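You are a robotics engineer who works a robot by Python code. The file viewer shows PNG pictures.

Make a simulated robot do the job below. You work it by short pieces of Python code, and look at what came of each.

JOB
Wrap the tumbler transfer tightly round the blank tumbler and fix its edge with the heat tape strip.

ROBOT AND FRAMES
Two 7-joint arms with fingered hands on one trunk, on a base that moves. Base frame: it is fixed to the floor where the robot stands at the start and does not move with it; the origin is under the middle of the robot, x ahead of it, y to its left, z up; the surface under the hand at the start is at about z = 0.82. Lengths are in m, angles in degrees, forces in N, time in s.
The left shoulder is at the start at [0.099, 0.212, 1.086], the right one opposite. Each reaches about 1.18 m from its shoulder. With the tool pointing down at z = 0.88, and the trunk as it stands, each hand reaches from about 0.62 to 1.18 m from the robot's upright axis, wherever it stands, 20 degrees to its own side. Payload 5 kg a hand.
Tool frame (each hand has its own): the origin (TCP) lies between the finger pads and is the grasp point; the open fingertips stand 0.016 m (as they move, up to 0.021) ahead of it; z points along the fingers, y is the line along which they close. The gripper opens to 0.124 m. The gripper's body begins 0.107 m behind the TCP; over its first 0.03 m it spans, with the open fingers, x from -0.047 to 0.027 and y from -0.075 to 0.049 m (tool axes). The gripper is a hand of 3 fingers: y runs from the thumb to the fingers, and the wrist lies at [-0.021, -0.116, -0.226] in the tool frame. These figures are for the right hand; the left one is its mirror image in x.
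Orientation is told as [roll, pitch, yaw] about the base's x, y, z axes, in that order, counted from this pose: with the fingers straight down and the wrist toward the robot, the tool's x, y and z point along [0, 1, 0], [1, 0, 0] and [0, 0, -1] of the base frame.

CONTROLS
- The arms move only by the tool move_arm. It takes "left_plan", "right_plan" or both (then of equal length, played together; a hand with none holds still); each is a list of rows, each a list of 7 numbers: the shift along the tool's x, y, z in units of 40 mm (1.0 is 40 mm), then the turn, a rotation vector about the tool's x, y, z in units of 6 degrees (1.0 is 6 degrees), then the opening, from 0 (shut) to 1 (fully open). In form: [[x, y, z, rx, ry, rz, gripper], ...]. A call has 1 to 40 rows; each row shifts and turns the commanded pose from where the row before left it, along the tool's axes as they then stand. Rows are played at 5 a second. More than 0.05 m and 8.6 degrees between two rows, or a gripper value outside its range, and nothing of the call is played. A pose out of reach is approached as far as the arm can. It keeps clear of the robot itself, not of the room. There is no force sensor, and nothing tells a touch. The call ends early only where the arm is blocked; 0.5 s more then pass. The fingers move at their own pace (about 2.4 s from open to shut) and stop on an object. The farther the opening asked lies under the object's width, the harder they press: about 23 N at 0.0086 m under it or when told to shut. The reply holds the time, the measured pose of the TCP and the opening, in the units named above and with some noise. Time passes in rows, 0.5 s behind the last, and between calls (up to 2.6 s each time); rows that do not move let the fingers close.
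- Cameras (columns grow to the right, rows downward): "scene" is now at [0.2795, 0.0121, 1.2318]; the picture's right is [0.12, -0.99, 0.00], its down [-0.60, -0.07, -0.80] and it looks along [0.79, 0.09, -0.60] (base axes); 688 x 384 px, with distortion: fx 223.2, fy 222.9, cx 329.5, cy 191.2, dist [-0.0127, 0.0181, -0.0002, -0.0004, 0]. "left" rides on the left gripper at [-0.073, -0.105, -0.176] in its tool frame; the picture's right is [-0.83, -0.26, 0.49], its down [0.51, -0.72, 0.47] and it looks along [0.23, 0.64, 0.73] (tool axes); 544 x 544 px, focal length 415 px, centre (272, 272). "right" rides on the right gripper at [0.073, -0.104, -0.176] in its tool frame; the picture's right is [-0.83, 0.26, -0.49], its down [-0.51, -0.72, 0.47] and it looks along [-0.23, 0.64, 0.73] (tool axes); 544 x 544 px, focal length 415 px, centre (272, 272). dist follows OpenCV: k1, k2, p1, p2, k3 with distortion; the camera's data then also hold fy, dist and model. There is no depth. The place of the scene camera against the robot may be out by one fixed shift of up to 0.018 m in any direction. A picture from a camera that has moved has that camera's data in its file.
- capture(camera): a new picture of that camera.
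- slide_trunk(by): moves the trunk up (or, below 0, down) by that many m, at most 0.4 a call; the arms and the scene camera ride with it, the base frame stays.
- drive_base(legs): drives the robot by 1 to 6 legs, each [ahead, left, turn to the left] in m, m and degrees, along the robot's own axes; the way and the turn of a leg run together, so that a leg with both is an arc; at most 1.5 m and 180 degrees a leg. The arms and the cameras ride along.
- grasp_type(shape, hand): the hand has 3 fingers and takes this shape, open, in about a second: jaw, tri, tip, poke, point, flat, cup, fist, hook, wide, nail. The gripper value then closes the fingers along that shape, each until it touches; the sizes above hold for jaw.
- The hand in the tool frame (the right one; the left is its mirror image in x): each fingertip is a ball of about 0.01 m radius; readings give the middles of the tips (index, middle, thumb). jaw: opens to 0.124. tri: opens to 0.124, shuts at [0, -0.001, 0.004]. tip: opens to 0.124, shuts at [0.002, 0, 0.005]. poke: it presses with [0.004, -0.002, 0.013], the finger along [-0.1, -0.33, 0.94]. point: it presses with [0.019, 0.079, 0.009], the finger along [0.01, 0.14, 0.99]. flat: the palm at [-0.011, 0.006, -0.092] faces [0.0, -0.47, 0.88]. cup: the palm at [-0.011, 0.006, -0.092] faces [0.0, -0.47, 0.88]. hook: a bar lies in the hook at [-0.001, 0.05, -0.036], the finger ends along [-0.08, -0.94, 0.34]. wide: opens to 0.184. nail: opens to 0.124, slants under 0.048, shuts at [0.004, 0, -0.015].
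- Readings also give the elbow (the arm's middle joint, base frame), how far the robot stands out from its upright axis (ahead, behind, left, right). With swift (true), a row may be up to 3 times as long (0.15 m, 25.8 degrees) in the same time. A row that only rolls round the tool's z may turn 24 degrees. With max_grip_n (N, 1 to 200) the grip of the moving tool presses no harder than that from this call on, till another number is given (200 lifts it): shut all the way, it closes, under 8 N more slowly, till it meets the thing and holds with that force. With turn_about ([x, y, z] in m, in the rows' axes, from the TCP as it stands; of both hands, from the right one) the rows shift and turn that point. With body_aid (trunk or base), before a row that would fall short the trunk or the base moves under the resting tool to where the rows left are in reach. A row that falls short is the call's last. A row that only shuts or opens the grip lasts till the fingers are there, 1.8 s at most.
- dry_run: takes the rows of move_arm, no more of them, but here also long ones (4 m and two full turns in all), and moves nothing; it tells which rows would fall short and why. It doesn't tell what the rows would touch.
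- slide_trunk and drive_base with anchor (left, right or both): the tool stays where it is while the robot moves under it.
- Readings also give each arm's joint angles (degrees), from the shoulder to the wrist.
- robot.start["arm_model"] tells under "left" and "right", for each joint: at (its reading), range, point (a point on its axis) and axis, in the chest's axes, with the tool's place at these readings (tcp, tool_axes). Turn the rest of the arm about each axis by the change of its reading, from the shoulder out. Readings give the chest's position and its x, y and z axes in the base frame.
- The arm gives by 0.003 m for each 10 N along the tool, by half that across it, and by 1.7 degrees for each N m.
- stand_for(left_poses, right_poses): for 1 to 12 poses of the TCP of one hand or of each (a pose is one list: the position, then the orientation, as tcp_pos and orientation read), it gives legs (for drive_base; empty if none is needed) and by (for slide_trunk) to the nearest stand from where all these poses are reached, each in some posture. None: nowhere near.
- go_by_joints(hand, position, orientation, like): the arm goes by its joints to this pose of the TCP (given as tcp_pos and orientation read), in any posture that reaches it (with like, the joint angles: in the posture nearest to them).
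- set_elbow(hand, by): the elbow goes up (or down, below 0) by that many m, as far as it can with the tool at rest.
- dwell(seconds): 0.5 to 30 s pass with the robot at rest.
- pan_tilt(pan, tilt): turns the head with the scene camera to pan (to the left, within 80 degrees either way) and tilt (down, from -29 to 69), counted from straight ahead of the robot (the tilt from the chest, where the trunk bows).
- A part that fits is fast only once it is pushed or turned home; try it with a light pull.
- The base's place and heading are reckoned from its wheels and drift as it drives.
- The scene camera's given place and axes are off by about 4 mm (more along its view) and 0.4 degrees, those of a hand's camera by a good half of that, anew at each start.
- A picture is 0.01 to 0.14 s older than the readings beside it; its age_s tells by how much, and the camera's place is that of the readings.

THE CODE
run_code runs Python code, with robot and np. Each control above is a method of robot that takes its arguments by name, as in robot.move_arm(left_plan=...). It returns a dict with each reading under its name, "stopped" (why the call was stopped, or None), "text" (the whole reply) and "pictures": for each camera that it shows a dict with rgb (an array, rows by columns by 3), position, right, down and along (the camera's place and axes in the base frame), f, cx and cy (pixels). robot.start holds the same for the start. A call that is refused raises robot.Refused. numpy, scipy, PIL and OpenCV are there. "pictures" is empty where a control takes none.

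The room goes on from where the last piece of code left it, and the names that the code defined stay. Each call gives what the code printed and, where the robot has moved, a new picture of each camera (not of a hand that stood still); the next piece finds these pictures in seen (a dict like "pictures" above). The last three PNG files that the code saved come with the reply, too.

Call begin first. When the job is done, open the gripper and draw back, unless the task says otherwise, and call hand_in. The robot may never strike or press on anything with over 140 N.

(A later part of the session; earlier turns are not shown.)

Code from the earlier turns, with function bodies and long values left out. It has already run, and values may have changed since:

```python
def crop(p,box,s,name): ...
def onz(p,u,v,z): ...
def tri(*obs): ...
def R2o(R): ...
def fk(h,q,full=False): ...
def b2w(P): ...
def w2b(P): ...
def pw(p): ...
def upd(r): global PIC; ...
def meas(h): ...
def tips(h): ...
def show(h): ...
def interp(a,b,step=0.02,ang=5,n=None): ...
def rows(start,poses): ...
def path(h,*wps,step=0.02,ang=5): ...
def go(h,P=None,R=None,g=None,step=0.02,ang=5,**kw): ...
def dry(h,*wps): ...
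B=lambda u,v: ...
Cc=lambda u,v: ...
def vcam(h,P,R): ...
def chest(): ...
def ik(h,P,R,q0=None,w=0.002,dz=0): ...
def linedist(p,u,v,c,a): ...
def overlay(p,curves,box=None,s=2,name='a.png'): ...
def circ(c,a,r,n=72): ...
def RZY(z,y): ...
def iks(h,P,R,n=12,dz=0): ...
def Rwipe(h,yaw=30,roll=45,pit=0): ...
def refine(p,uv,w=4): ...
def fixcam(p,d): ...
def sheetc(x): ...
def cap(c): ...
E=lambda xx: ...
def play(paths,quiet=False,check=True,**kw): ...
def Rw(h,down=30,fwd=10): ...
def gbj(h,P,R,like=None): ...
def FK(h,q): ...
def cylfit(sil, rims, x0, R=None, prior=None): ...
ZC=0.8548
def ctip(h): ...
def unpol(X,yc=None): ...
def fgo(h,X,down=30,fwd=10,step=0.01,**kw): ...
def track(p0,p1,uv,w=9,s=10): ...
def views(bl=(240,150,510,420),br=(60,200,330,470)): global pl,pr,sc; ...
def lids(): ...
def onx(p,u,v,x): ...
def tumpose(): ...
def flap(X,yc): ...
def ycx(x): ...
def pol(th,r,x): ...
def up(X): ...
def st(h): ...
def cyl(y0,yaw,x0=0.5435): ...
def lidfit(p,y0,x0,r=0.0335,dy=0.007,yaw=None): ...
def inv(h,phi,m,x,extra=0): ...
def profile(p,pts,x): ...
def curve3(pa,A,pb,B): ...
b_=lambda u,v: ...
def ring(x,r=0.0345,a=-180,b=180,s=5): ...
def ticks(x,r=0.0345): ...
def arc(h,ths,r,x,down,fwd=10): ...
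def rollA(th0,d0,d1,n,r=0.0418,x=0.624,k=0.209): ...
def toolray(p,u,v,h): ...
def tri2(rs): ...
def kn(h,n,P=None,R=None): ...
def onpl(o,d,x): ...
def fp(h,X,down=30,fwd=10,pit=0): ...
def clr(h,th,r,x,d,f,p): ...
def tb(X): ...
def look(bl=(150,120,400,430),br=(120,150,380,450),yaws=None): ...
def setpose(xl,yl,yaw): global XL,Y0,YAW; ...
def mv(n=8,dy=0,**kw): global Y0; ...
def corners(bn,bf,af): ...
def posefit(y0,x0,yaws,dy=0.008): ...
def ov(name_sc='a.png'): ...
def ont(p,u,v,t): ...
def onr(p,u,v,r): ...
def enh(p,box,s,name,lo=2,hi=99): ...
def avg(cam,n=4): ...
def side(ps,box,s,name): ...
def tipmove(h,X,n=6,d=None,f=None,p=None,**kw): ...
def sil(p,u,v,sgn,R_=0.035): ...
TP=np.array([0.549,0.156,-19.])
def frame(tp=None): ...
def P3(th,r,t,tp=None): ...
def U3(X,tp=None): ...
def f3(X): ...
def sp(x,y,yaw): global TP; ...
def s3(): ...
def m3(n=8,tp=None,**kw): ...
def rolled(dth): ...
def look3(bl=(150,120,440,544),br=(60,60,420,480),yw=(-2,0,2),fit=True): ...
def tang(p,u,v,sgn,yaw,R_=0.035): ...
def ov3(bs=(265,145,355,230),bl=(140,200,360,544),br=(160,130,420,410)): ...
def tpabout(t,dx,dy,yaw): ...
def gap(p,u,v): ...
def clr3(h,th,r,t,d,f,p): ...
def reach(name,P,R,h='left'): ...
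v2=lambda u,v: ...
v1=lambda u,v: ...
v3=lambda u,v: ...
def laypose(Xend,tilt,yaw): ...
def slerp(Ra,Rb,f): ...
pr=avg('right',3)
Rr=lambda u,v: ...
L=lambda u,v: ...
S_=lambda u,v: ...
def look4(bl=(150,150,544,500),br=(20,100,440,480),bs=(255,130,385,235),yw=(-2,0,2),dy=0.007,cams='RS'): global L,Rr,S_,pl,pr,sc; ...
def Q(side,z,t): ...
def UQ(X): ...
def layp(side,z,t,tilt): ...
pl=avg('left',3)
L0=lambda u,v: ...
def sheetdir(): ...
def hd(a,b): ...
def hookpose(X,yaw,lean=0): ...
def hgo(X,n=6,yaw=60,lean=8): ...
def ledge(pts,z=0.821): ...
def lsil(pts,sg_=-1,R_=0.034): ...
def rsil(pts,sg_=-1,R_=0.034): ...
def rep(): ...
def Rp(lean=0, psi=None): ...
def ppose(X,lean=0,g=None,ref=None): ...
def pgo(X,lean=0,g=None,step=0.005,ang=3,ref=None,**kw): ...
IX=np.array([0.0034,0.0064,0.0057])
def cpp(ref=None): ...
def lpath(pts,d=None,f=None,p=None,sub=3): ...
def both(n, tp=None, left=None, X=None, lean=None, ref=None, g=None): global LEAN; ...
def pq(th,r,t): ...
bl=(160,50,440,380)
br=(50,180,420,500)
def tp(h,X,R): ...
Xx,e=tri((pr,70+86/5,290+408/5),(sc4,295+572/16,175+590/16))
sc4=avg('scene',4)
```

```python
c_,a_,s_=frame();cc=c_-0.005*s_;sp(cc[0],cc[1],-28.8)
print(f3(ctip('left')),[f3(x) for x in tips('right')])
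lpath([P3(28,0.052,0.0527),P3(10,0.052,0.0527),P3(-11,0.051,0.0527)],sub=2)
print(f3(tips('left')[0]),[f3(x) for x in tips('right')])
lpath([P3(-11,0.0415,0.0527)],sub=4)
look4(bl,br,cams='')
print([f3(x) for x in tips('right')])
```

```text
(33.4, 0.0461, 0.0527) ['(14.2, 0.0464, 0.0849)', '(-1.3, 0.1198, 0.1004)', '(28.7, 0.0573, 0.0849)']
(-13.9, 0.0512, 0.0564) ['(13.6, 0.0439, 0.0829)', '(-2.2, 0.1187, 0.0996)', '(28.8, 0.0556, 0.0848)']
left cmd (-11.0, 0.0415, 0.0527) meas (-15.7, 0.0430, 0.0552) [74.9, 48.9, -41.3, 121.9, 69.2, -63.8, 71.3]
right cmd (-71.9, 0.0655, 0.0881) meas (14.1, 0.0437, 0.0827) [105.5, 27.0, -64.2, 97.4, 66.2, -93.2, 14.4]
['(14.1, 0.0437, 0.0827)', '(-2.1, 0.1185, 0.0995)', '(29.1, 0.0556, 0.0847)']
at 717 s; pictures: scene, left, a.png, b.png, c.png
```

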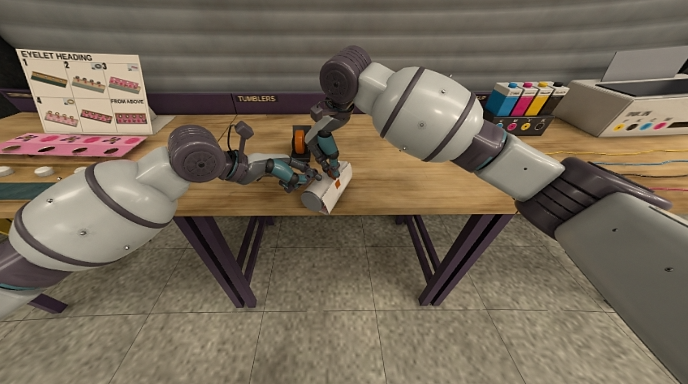

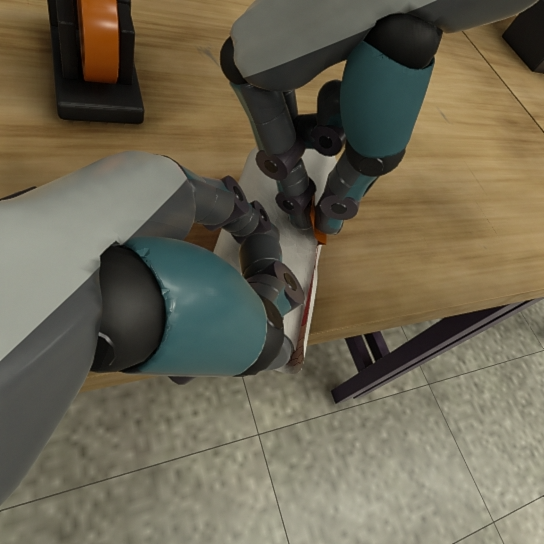

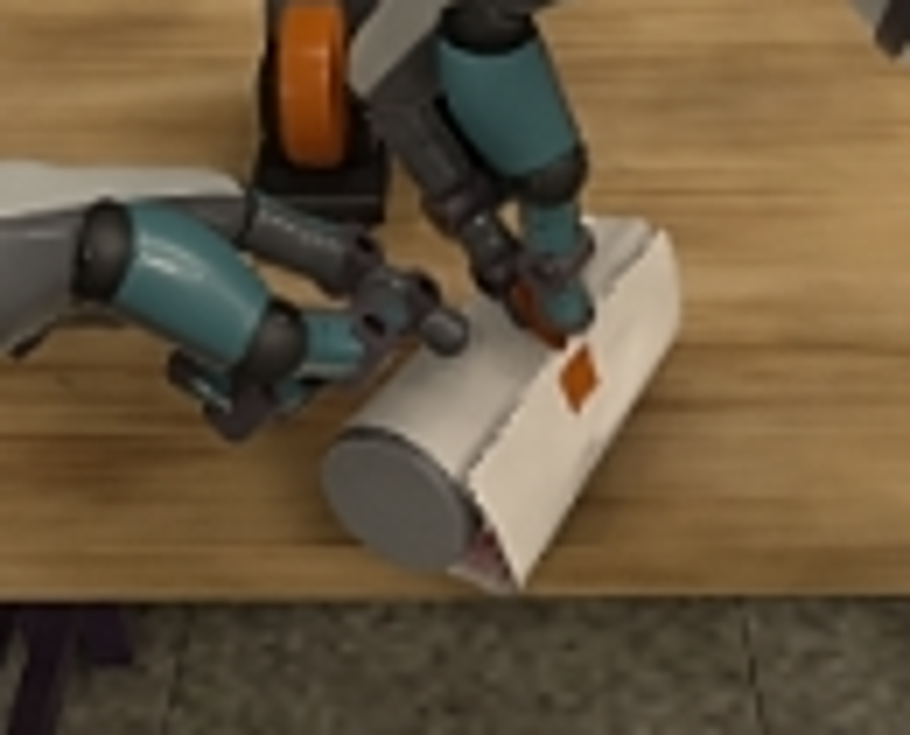

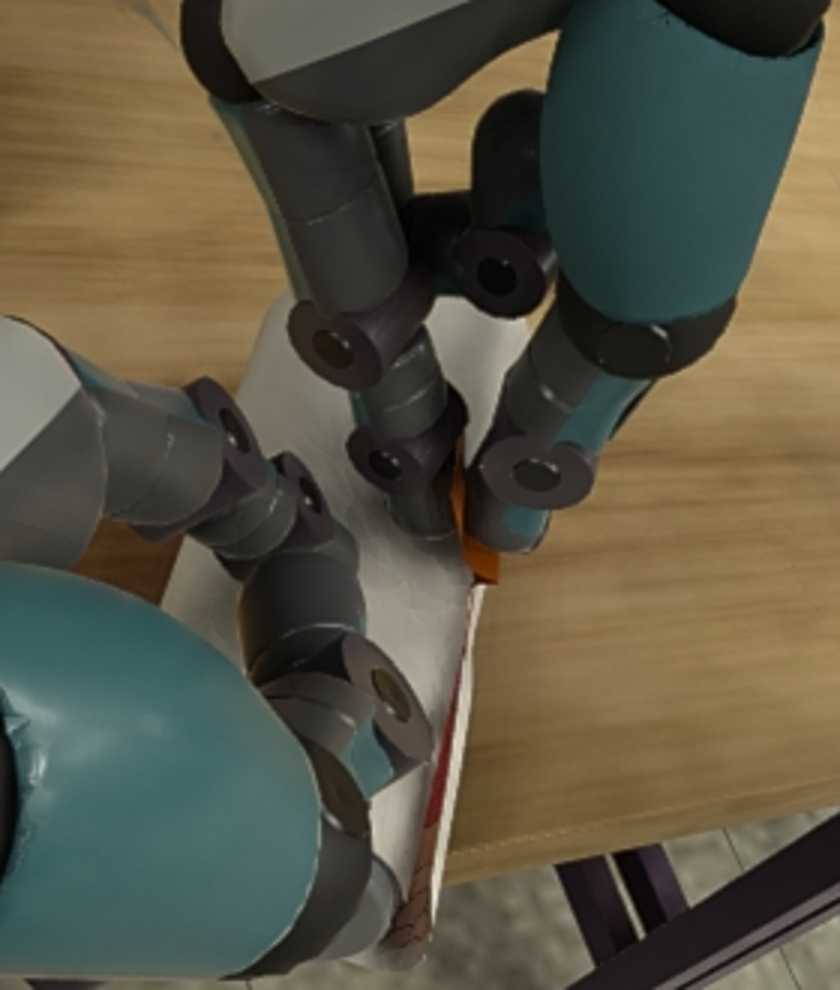

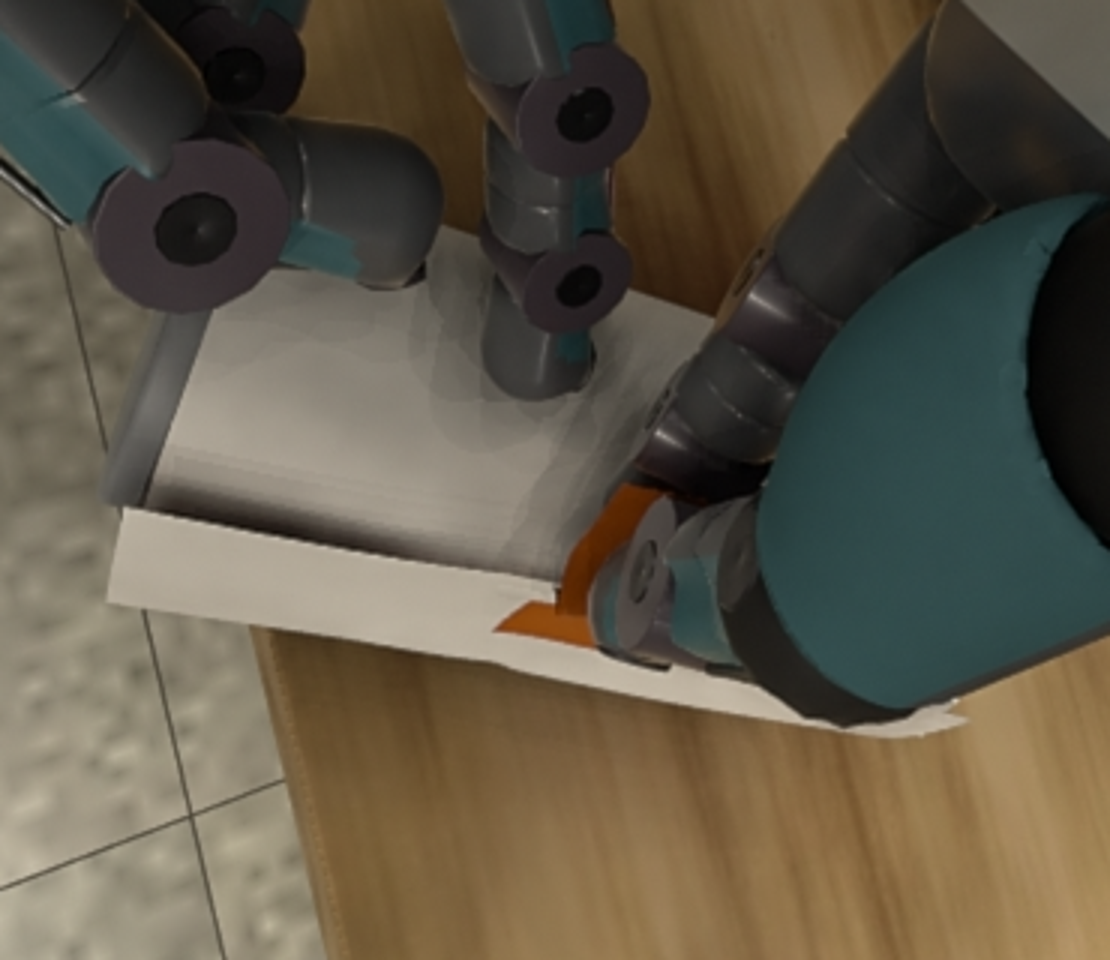

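```python
print('R',rsil([(445,227),(712,318)],-1,0.0345))
print('L',lsil([(162,605),(265,320)],-1,0.0345))
sc4=avg('scene',4);crop(sc4,(292,180,345,220),18,'a.png')
print(lidfit(sc4,TP[1],TP[0],dy=0.008,yaw=-28),lidfit(pr,TP[1],TP[0],dy=0.008,yaw=-28))
E1,e=tri(Rr(125,508),S_(468,482));print('B near corner',f3(E1),UQ(E1),e)
K1,e=tri(Rr(108,602),S_(522,585));print('B near crease',f3(K1),UQ(K1),e,np.linalg.norm(E1-K1))
E2,e=tri(Rr(970,722),S_(662,230));print('B far corner',f3(E2),UQ(E2),e)
print('bottom',UQ(onz(*S_(510,593),0.8205)),UQ(onz(*S_(450,570),0.8205)))
crop(pl,(270,220,345,385),6,'b.png')
```

```text
R (-29.5, '(side -0.0001 z 0.8548 t 0.0432)', '(side 0.0006 z 0.8548 t 0.1050)')
L (-30.0, '(side -0.0023 z 0.8548 t 0.0669)', '(side -0.0001 z 0.8548 t 0.1756)')
(0.5787, 0.1333, 0.06) (0.5727, 0.1257, 0.07)
B near corner (48.2, 0.0416, 0.0005) (side 0.0310 z 0.8826 t 0.0005) [0.001, 0.001]
B near crease (116.5, 0.0552, 0.0064) (side 0.0494 z 0.8301 t 0.0064) [0.0, 0.0] 0.055877491881399184
B far corner (38.1, 0.0610, 0.1550) (side 0.0377 z 0.9028 t 0.1550) [0.0011, 0.0011]
bottom (side 0.0432 z 0.8205 t 0.0081) (side 0.0161 z 0.8205 t 0.0075)
at 717 s; pictures: a.png, b.png
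```

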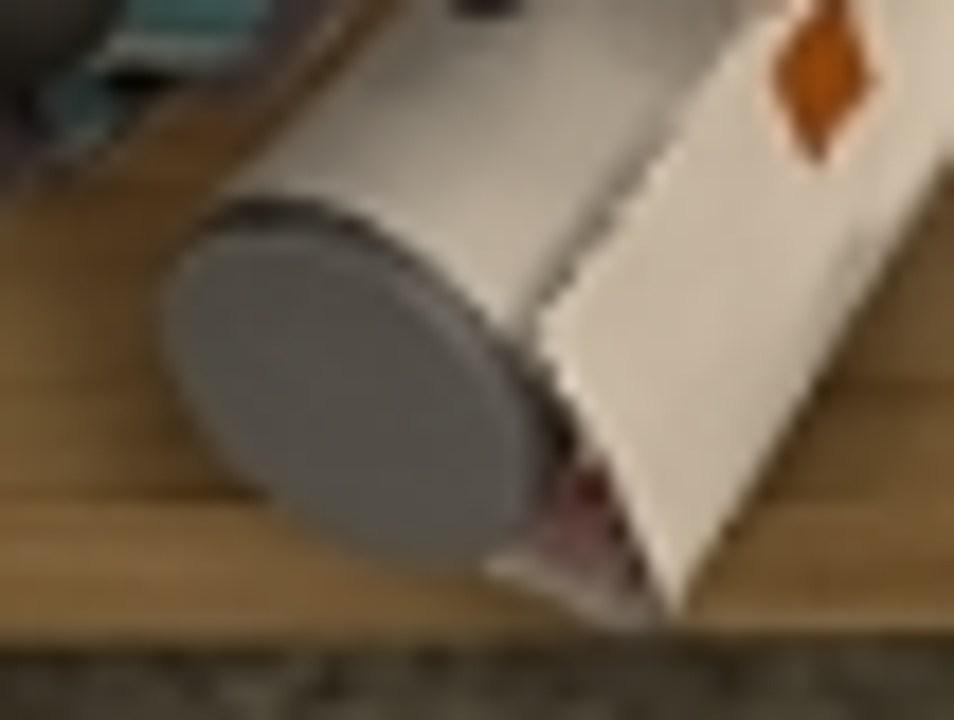

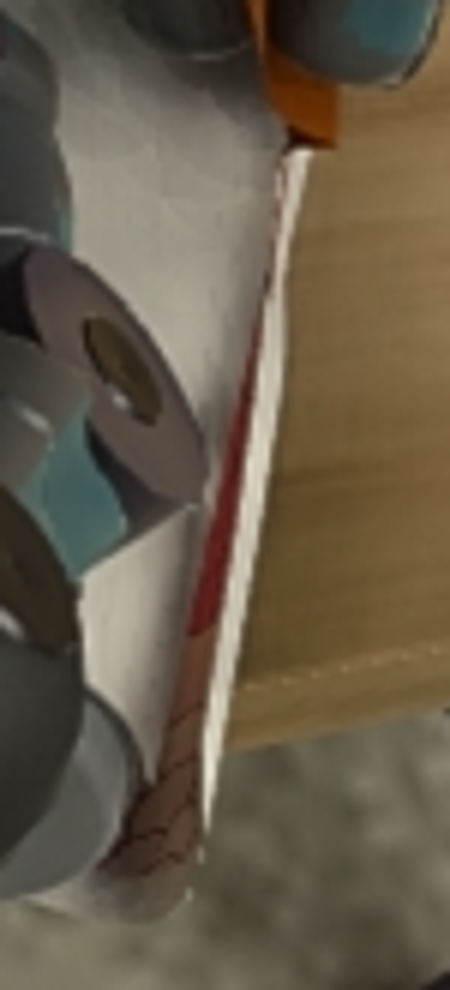

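```python
lpath([P3(-11,0.049,0.0527),P3(-22,0.049,0.0527)],sub=2)
lpath([P3(-22,0.0415,0.0527)],sub=4)
print(f3(tips('left')[0]),[f3(x) for x in tips('right')])
print(UQ(cpp(IX)),UQ(cpp()))
both(4,X=(0.011,ZC+0.051,0.085),lean=15,ref=IX)
look4(bl,br,cams='')
print([f3(x) for x in tips('right')])
```

```text
(-26.5, 0.0444, 0.0552) ['(14.9, 0.0447, 0.0836)', '(-2.1, 0.1182, 0.1000)', '(29.1, 0.0552, 0.0852)']
(side 0.0080 z 0.8943 t 0.0850) (side 0.0161 z 0.8976 t 0.0846)
left cmd (-22.0, 0.0415, 0.0527) meas (-25.5, 0.0435, 0.0549) [74.6, 49.3, -40.9, 121.2, 70.0, -63.5, 70.0]
right cmd (-57.9, 0.0717, 0.0881) meas (18.0, 0.0571, 0.0847) [104.1, 29.3, -61.9, 100.4, 66.4, -90.2, 14.7]
['(18.0, 0.0571, 0.0847)', '(3.1, 0.1294, 0.0997)', '(28.8, 0.0663, 0.0850)']
at 721 s; pictures: scene, right, left, a.png, b.png, c.png
```

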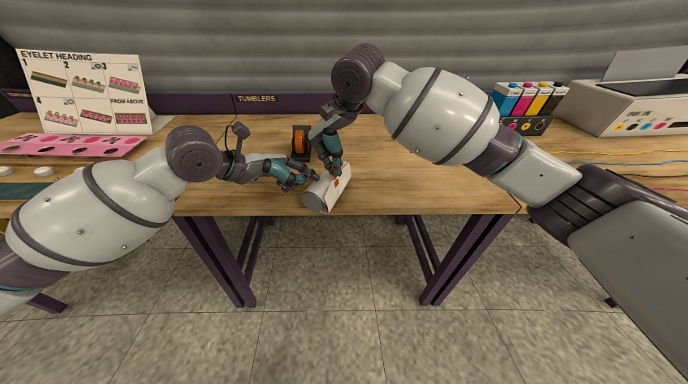

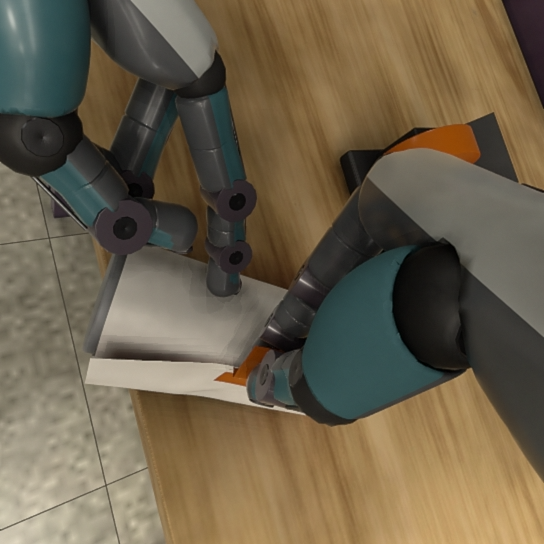

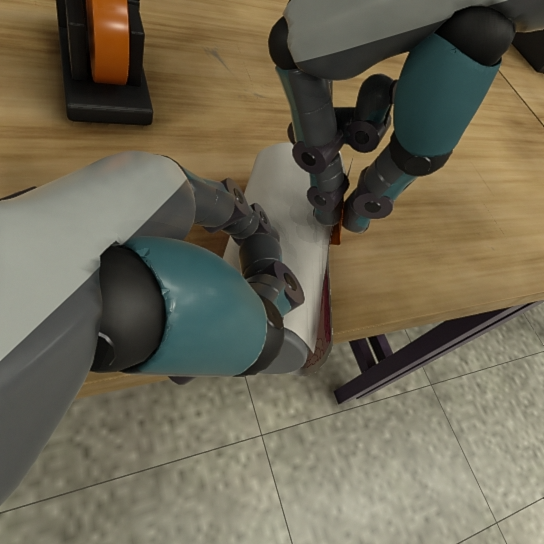

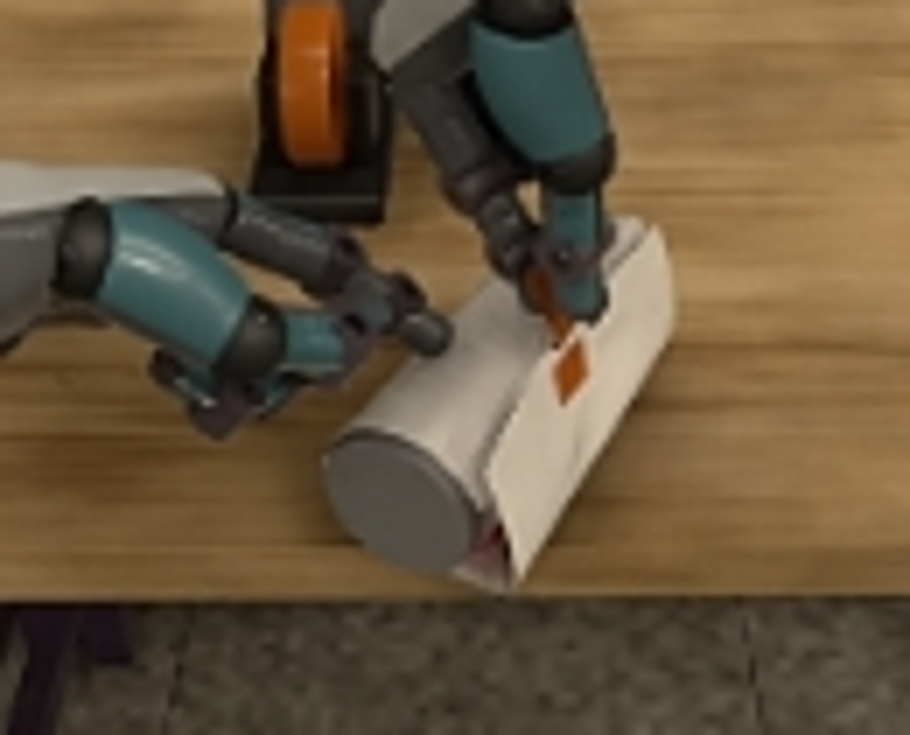

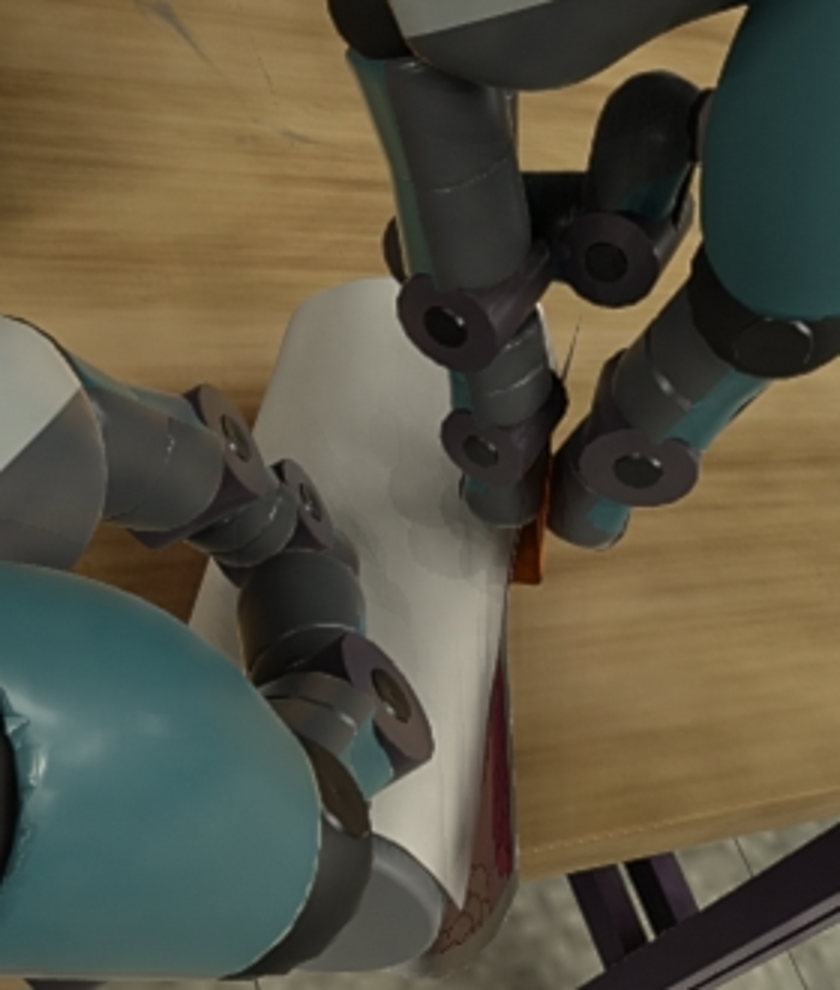

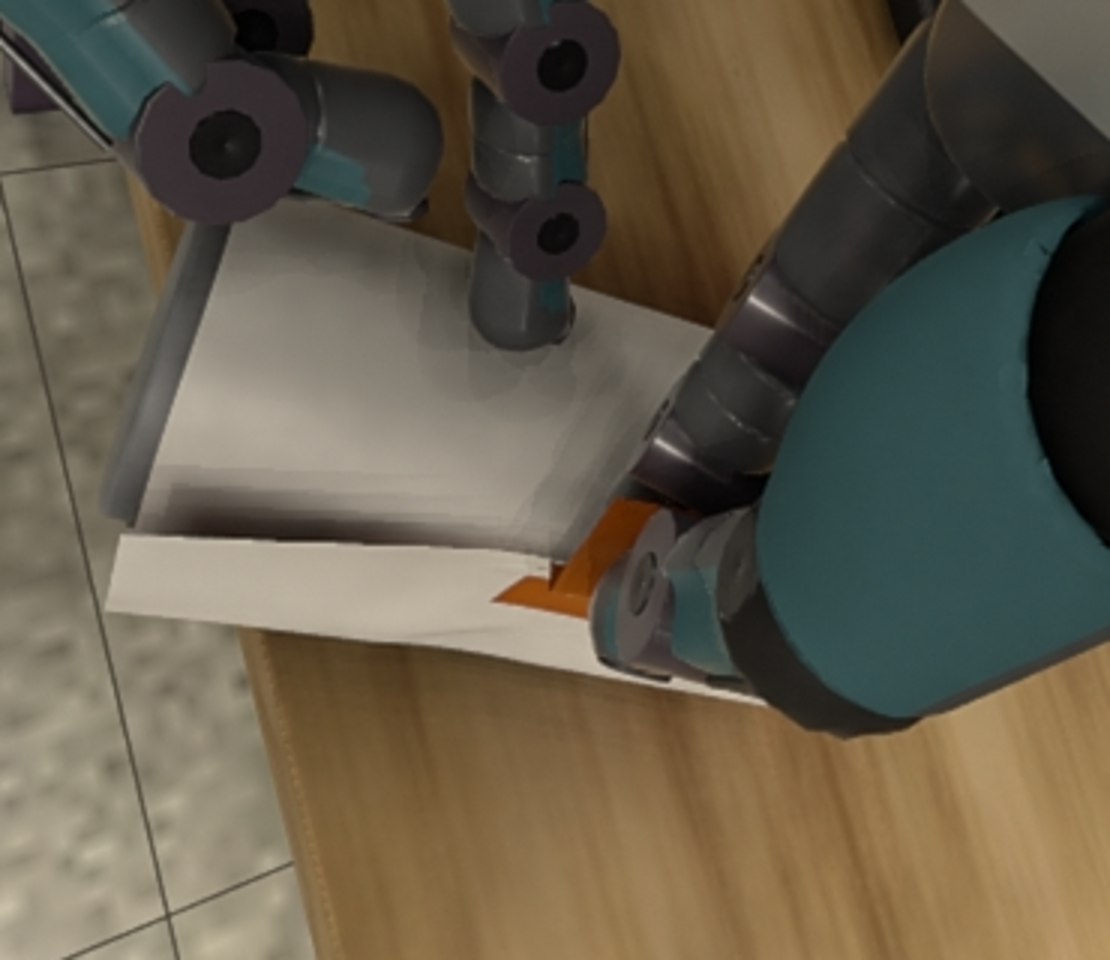

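```python
tpn=rolled(12)
both(8,tp=tpn,left=(-10,0.0410,0.0527),X=(0.015,ZC+0.053,0.085),lean=10)
look4(bl,br,cams='')
print([UQ(x) for x in tips('right')])
```

```text
left cmd (-10.0, 0.0410, 0.0527) meas (-13.8, 0.0435, 0.0553) [74.8, 48.1, -41.4, 122.7, 67.8, -64.2, 72.6]
right cmd (-56.0, 0.0797, 0.0885) meas (10.6, 0.0533, 0.0839) [102.2, 32.2, -60.5, 103.6, 66.0, -85.5, 15.3]
['(side 0.0098 z 0.9072 t 0.0839)', '(side 0.0087 z 0.9828 t 0.0988)', '(side 0.0273 z 0.9103 t 0.0855)']
at 723 s; pictures: scene, right, left, a.png, b.png, c.png
```

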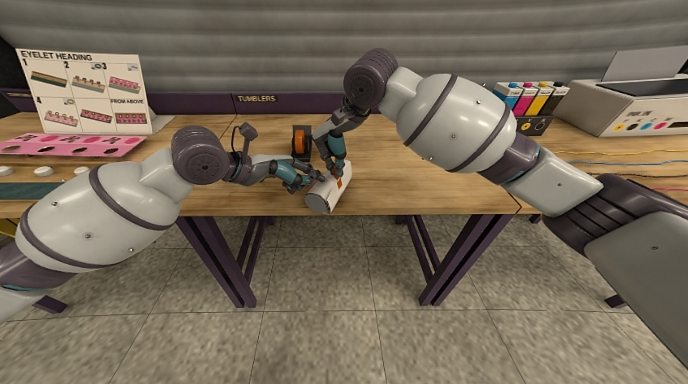

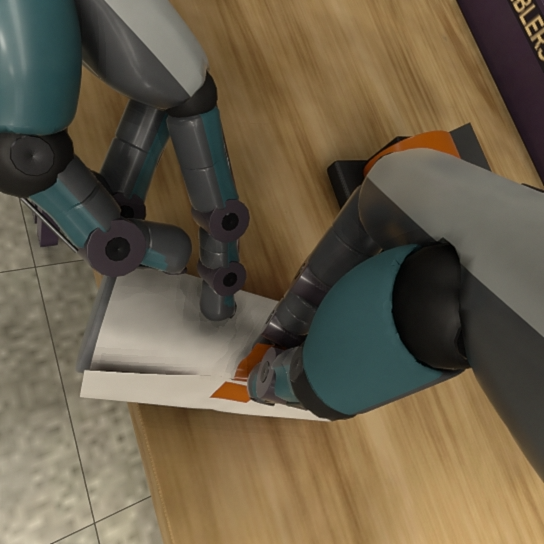

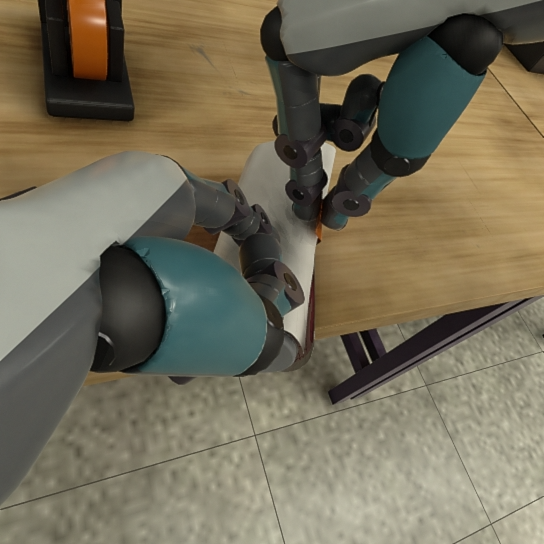

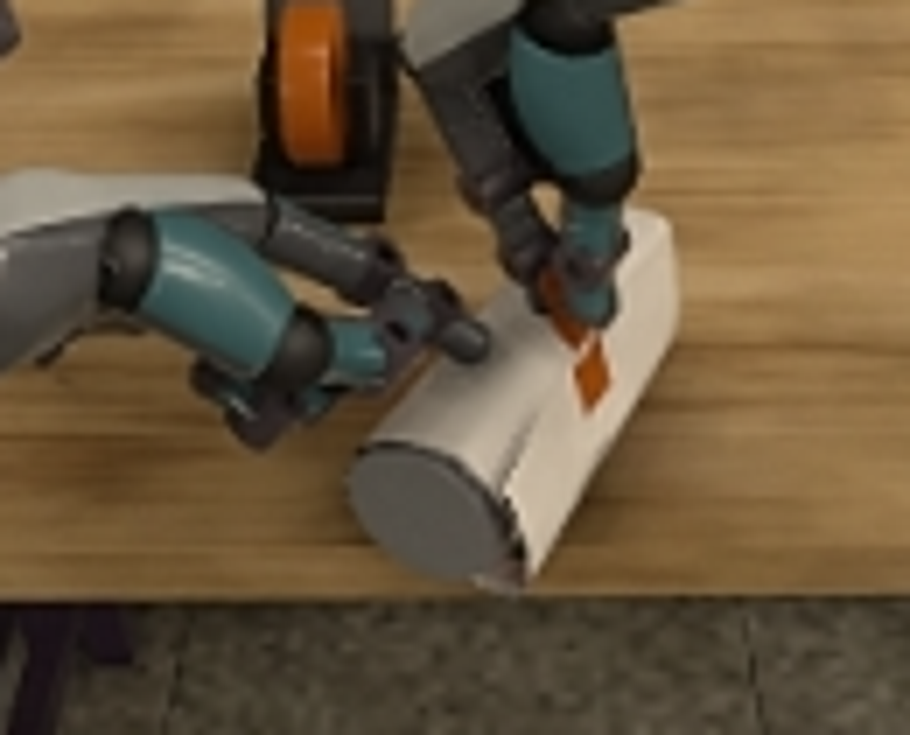

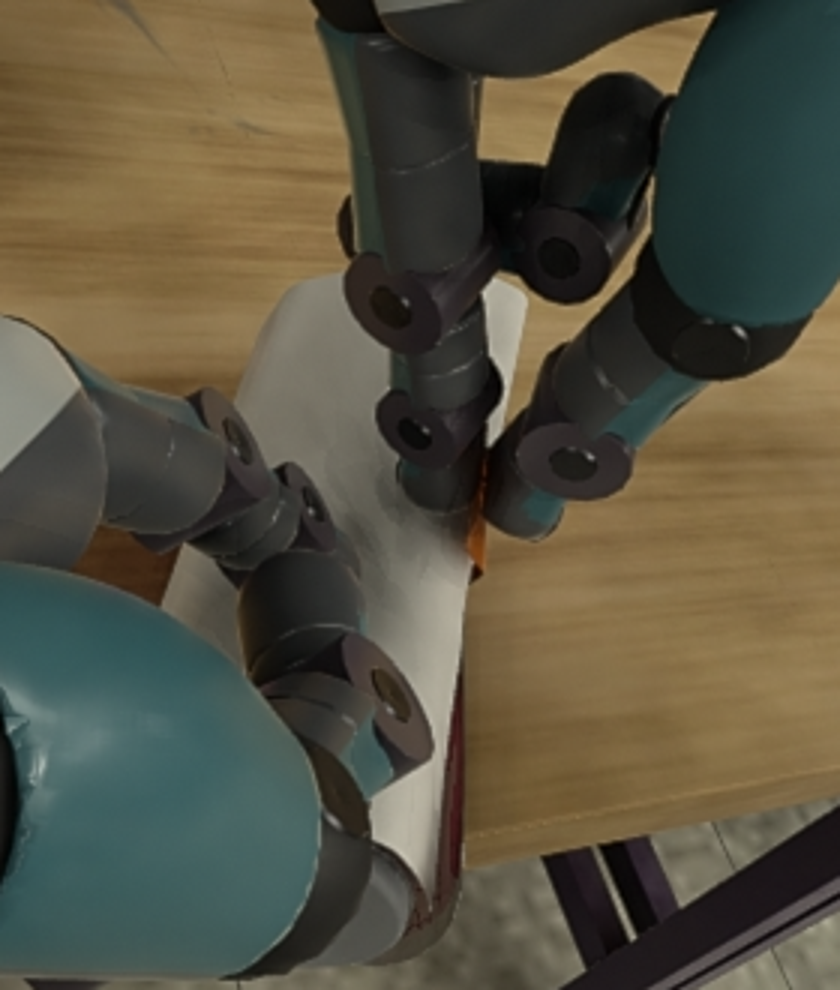

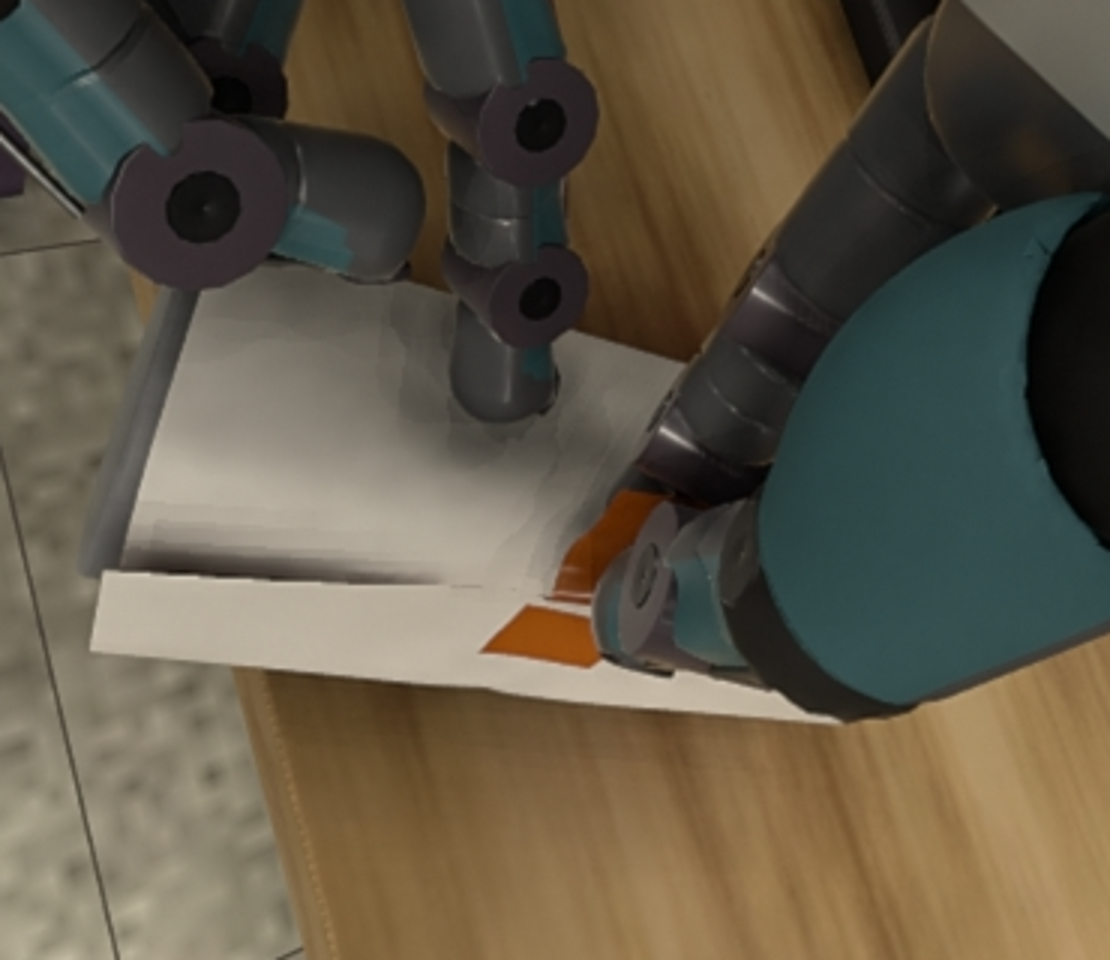

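```python
both(6,X=(0.0185,ZC+0.063,0.085),lean=8)
look4(bl,br,cams='')
print([UQ(x) for x in tips('right')])
```

```text
left cmd (-10.0, 0.0410, 0.0527) meas (-15.6, 0.0434, 0.0571) [74.8, 48.1, -41.4, 122.6, 67.9, -64.3, 72.6]
right cmd (-47.6, 0.0851, 0.0885) meas (11.5, 0.0646, 0.0842) [102.0, 33.0, -59.3, 104.5, 66.7, -84.8, 15.3]
['(side 0.0128 z 0.9181 t 0.0842)', '(side 0.0140 z 0.9936 t 0.0995)', '(side 0.0304 z 0.9207 t 0.0858)']
at 725 s; pictures: scene, right, left, a.png, b.png, c.png
```

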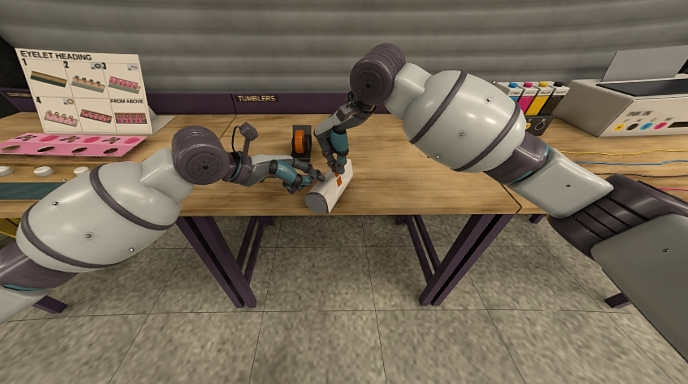

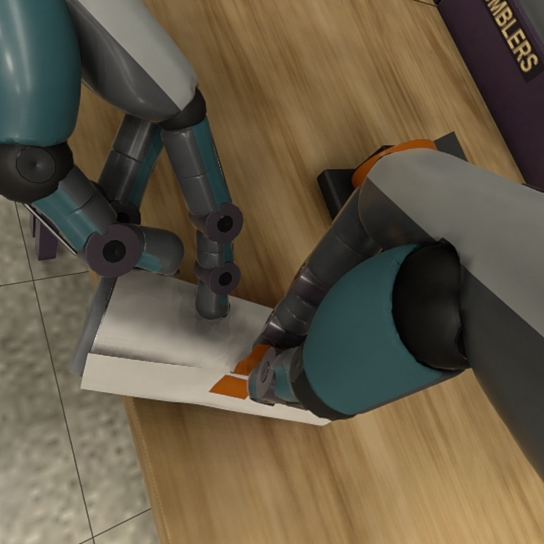

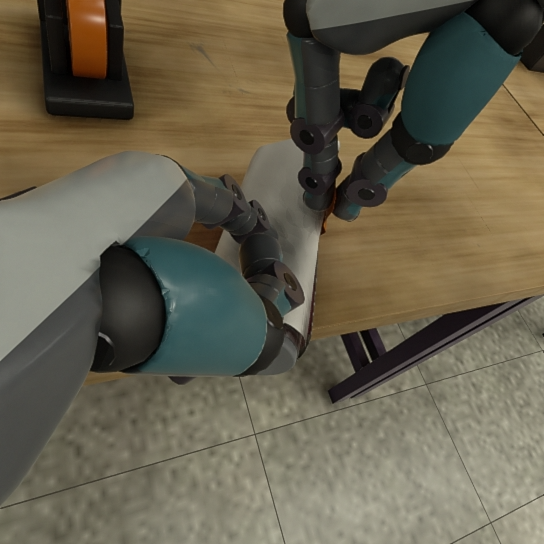

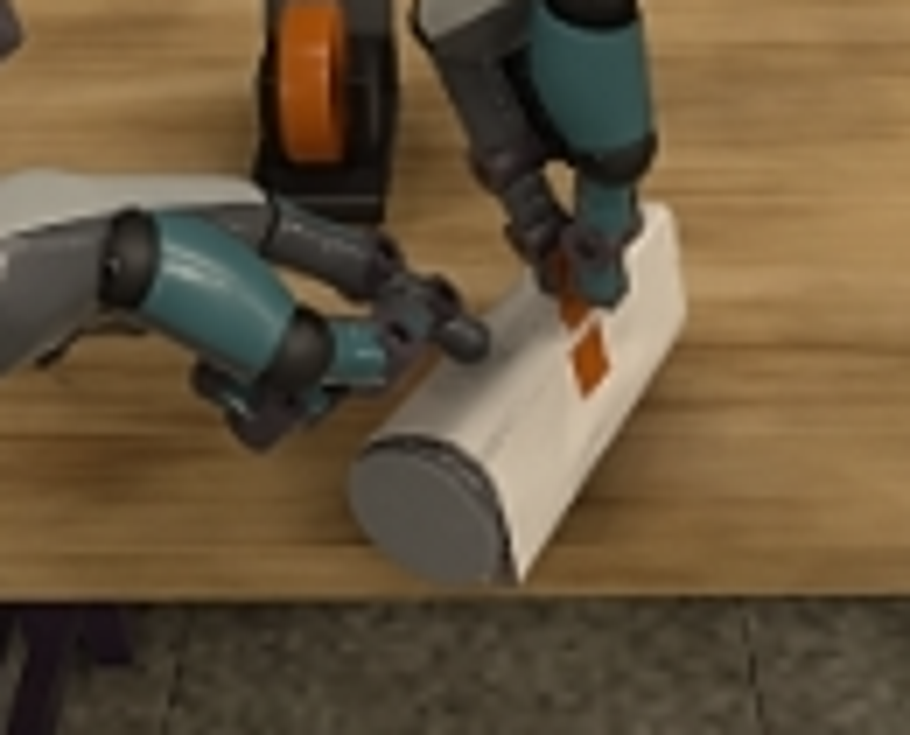

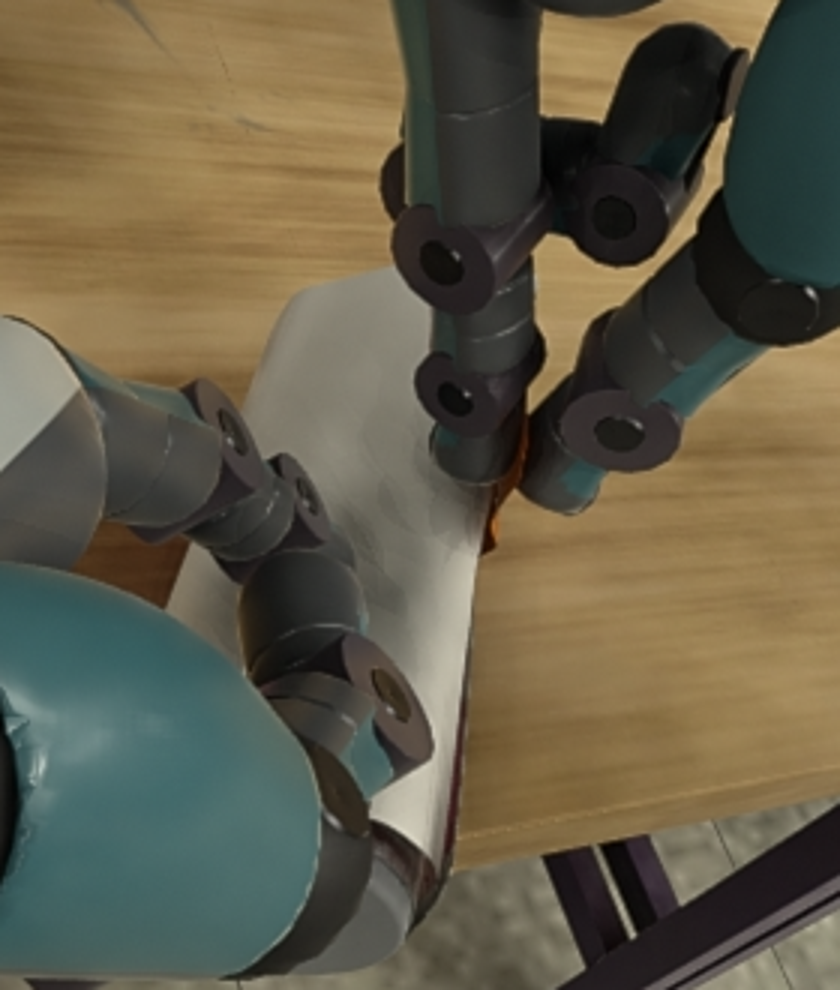

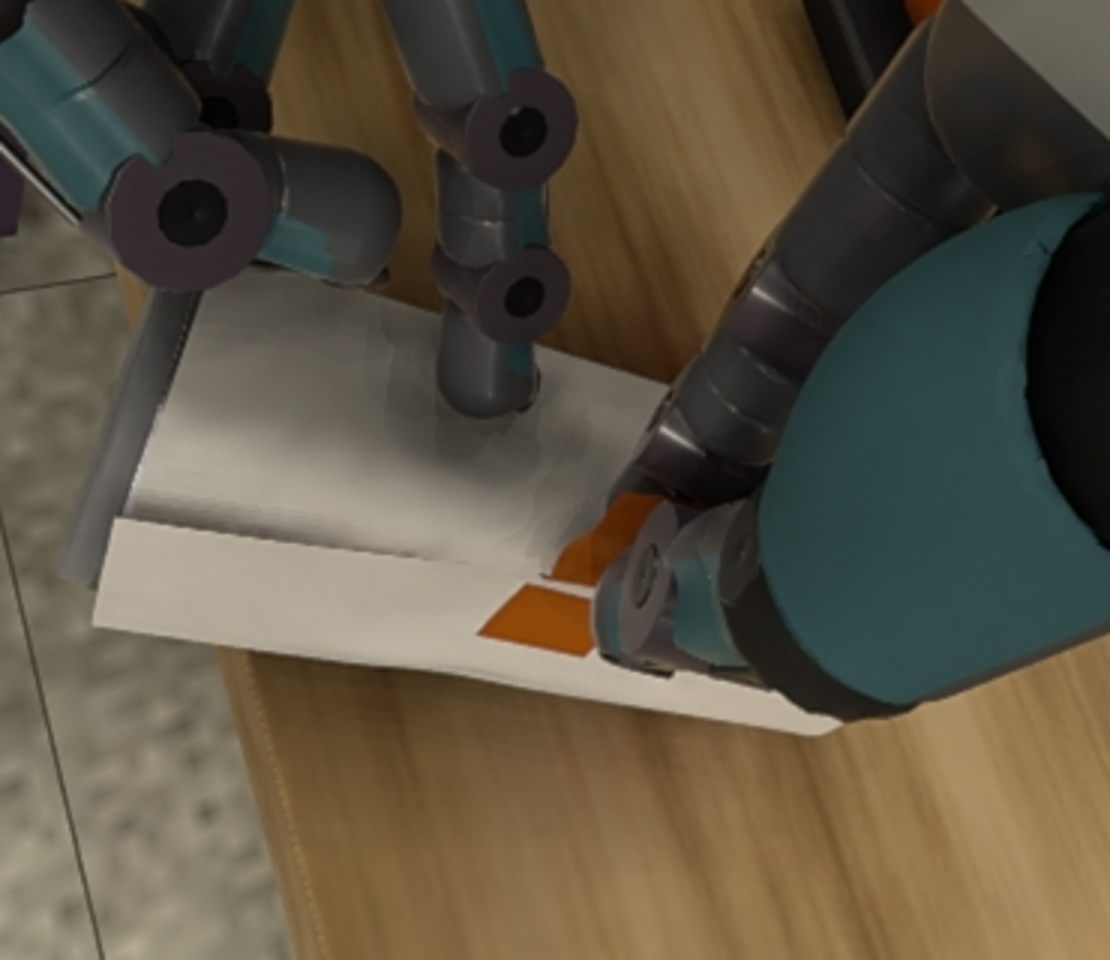

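```python
for ln in (-10,-20):
    w=ppose(Q(0.033,ZC+0.064,0.085),ln);print(ln,ik('right',w[0],w[1])[:3])
both(8,X=(0.033,ZC+0.064,0.085),lean=-10)
look4(bl,br,cams='')
print([UQ(x) for x in tips('right')])
```

```text
-10 (array([ 92.,  41., -52., 113.,  65., -67.,  14.]), np.float64(0.0), np.float64(0.0))
-20 (array([ 85.,  44., -48., 115.,  64., -56.,  13.]), np.float64(0.0), np.float64(0.0))
left cmd (-10.0, 0.0410, 0.0527) meas (-13.4, 0.0425, 0.0559) [74.9, 48.0, -41.5, 122.5, 68.1, -64.4, 72.4]
right cmd (-28.8, 0.0956, 0.0885) meas (23.2, 0.0726, 0.0843) [92.0, 41.3, -51.7, 112.9, 65.1, -67.6, 14.6]
['(side 0.0286 z 0.9215 t 0.0843)', '(side 0.0519 z 0.9935 t 0.0997)', '(side 0.0447 z 0.9190 t 0.0849)']
at 729 s; pictures: scene, right, a.png, b.png, c.png
```

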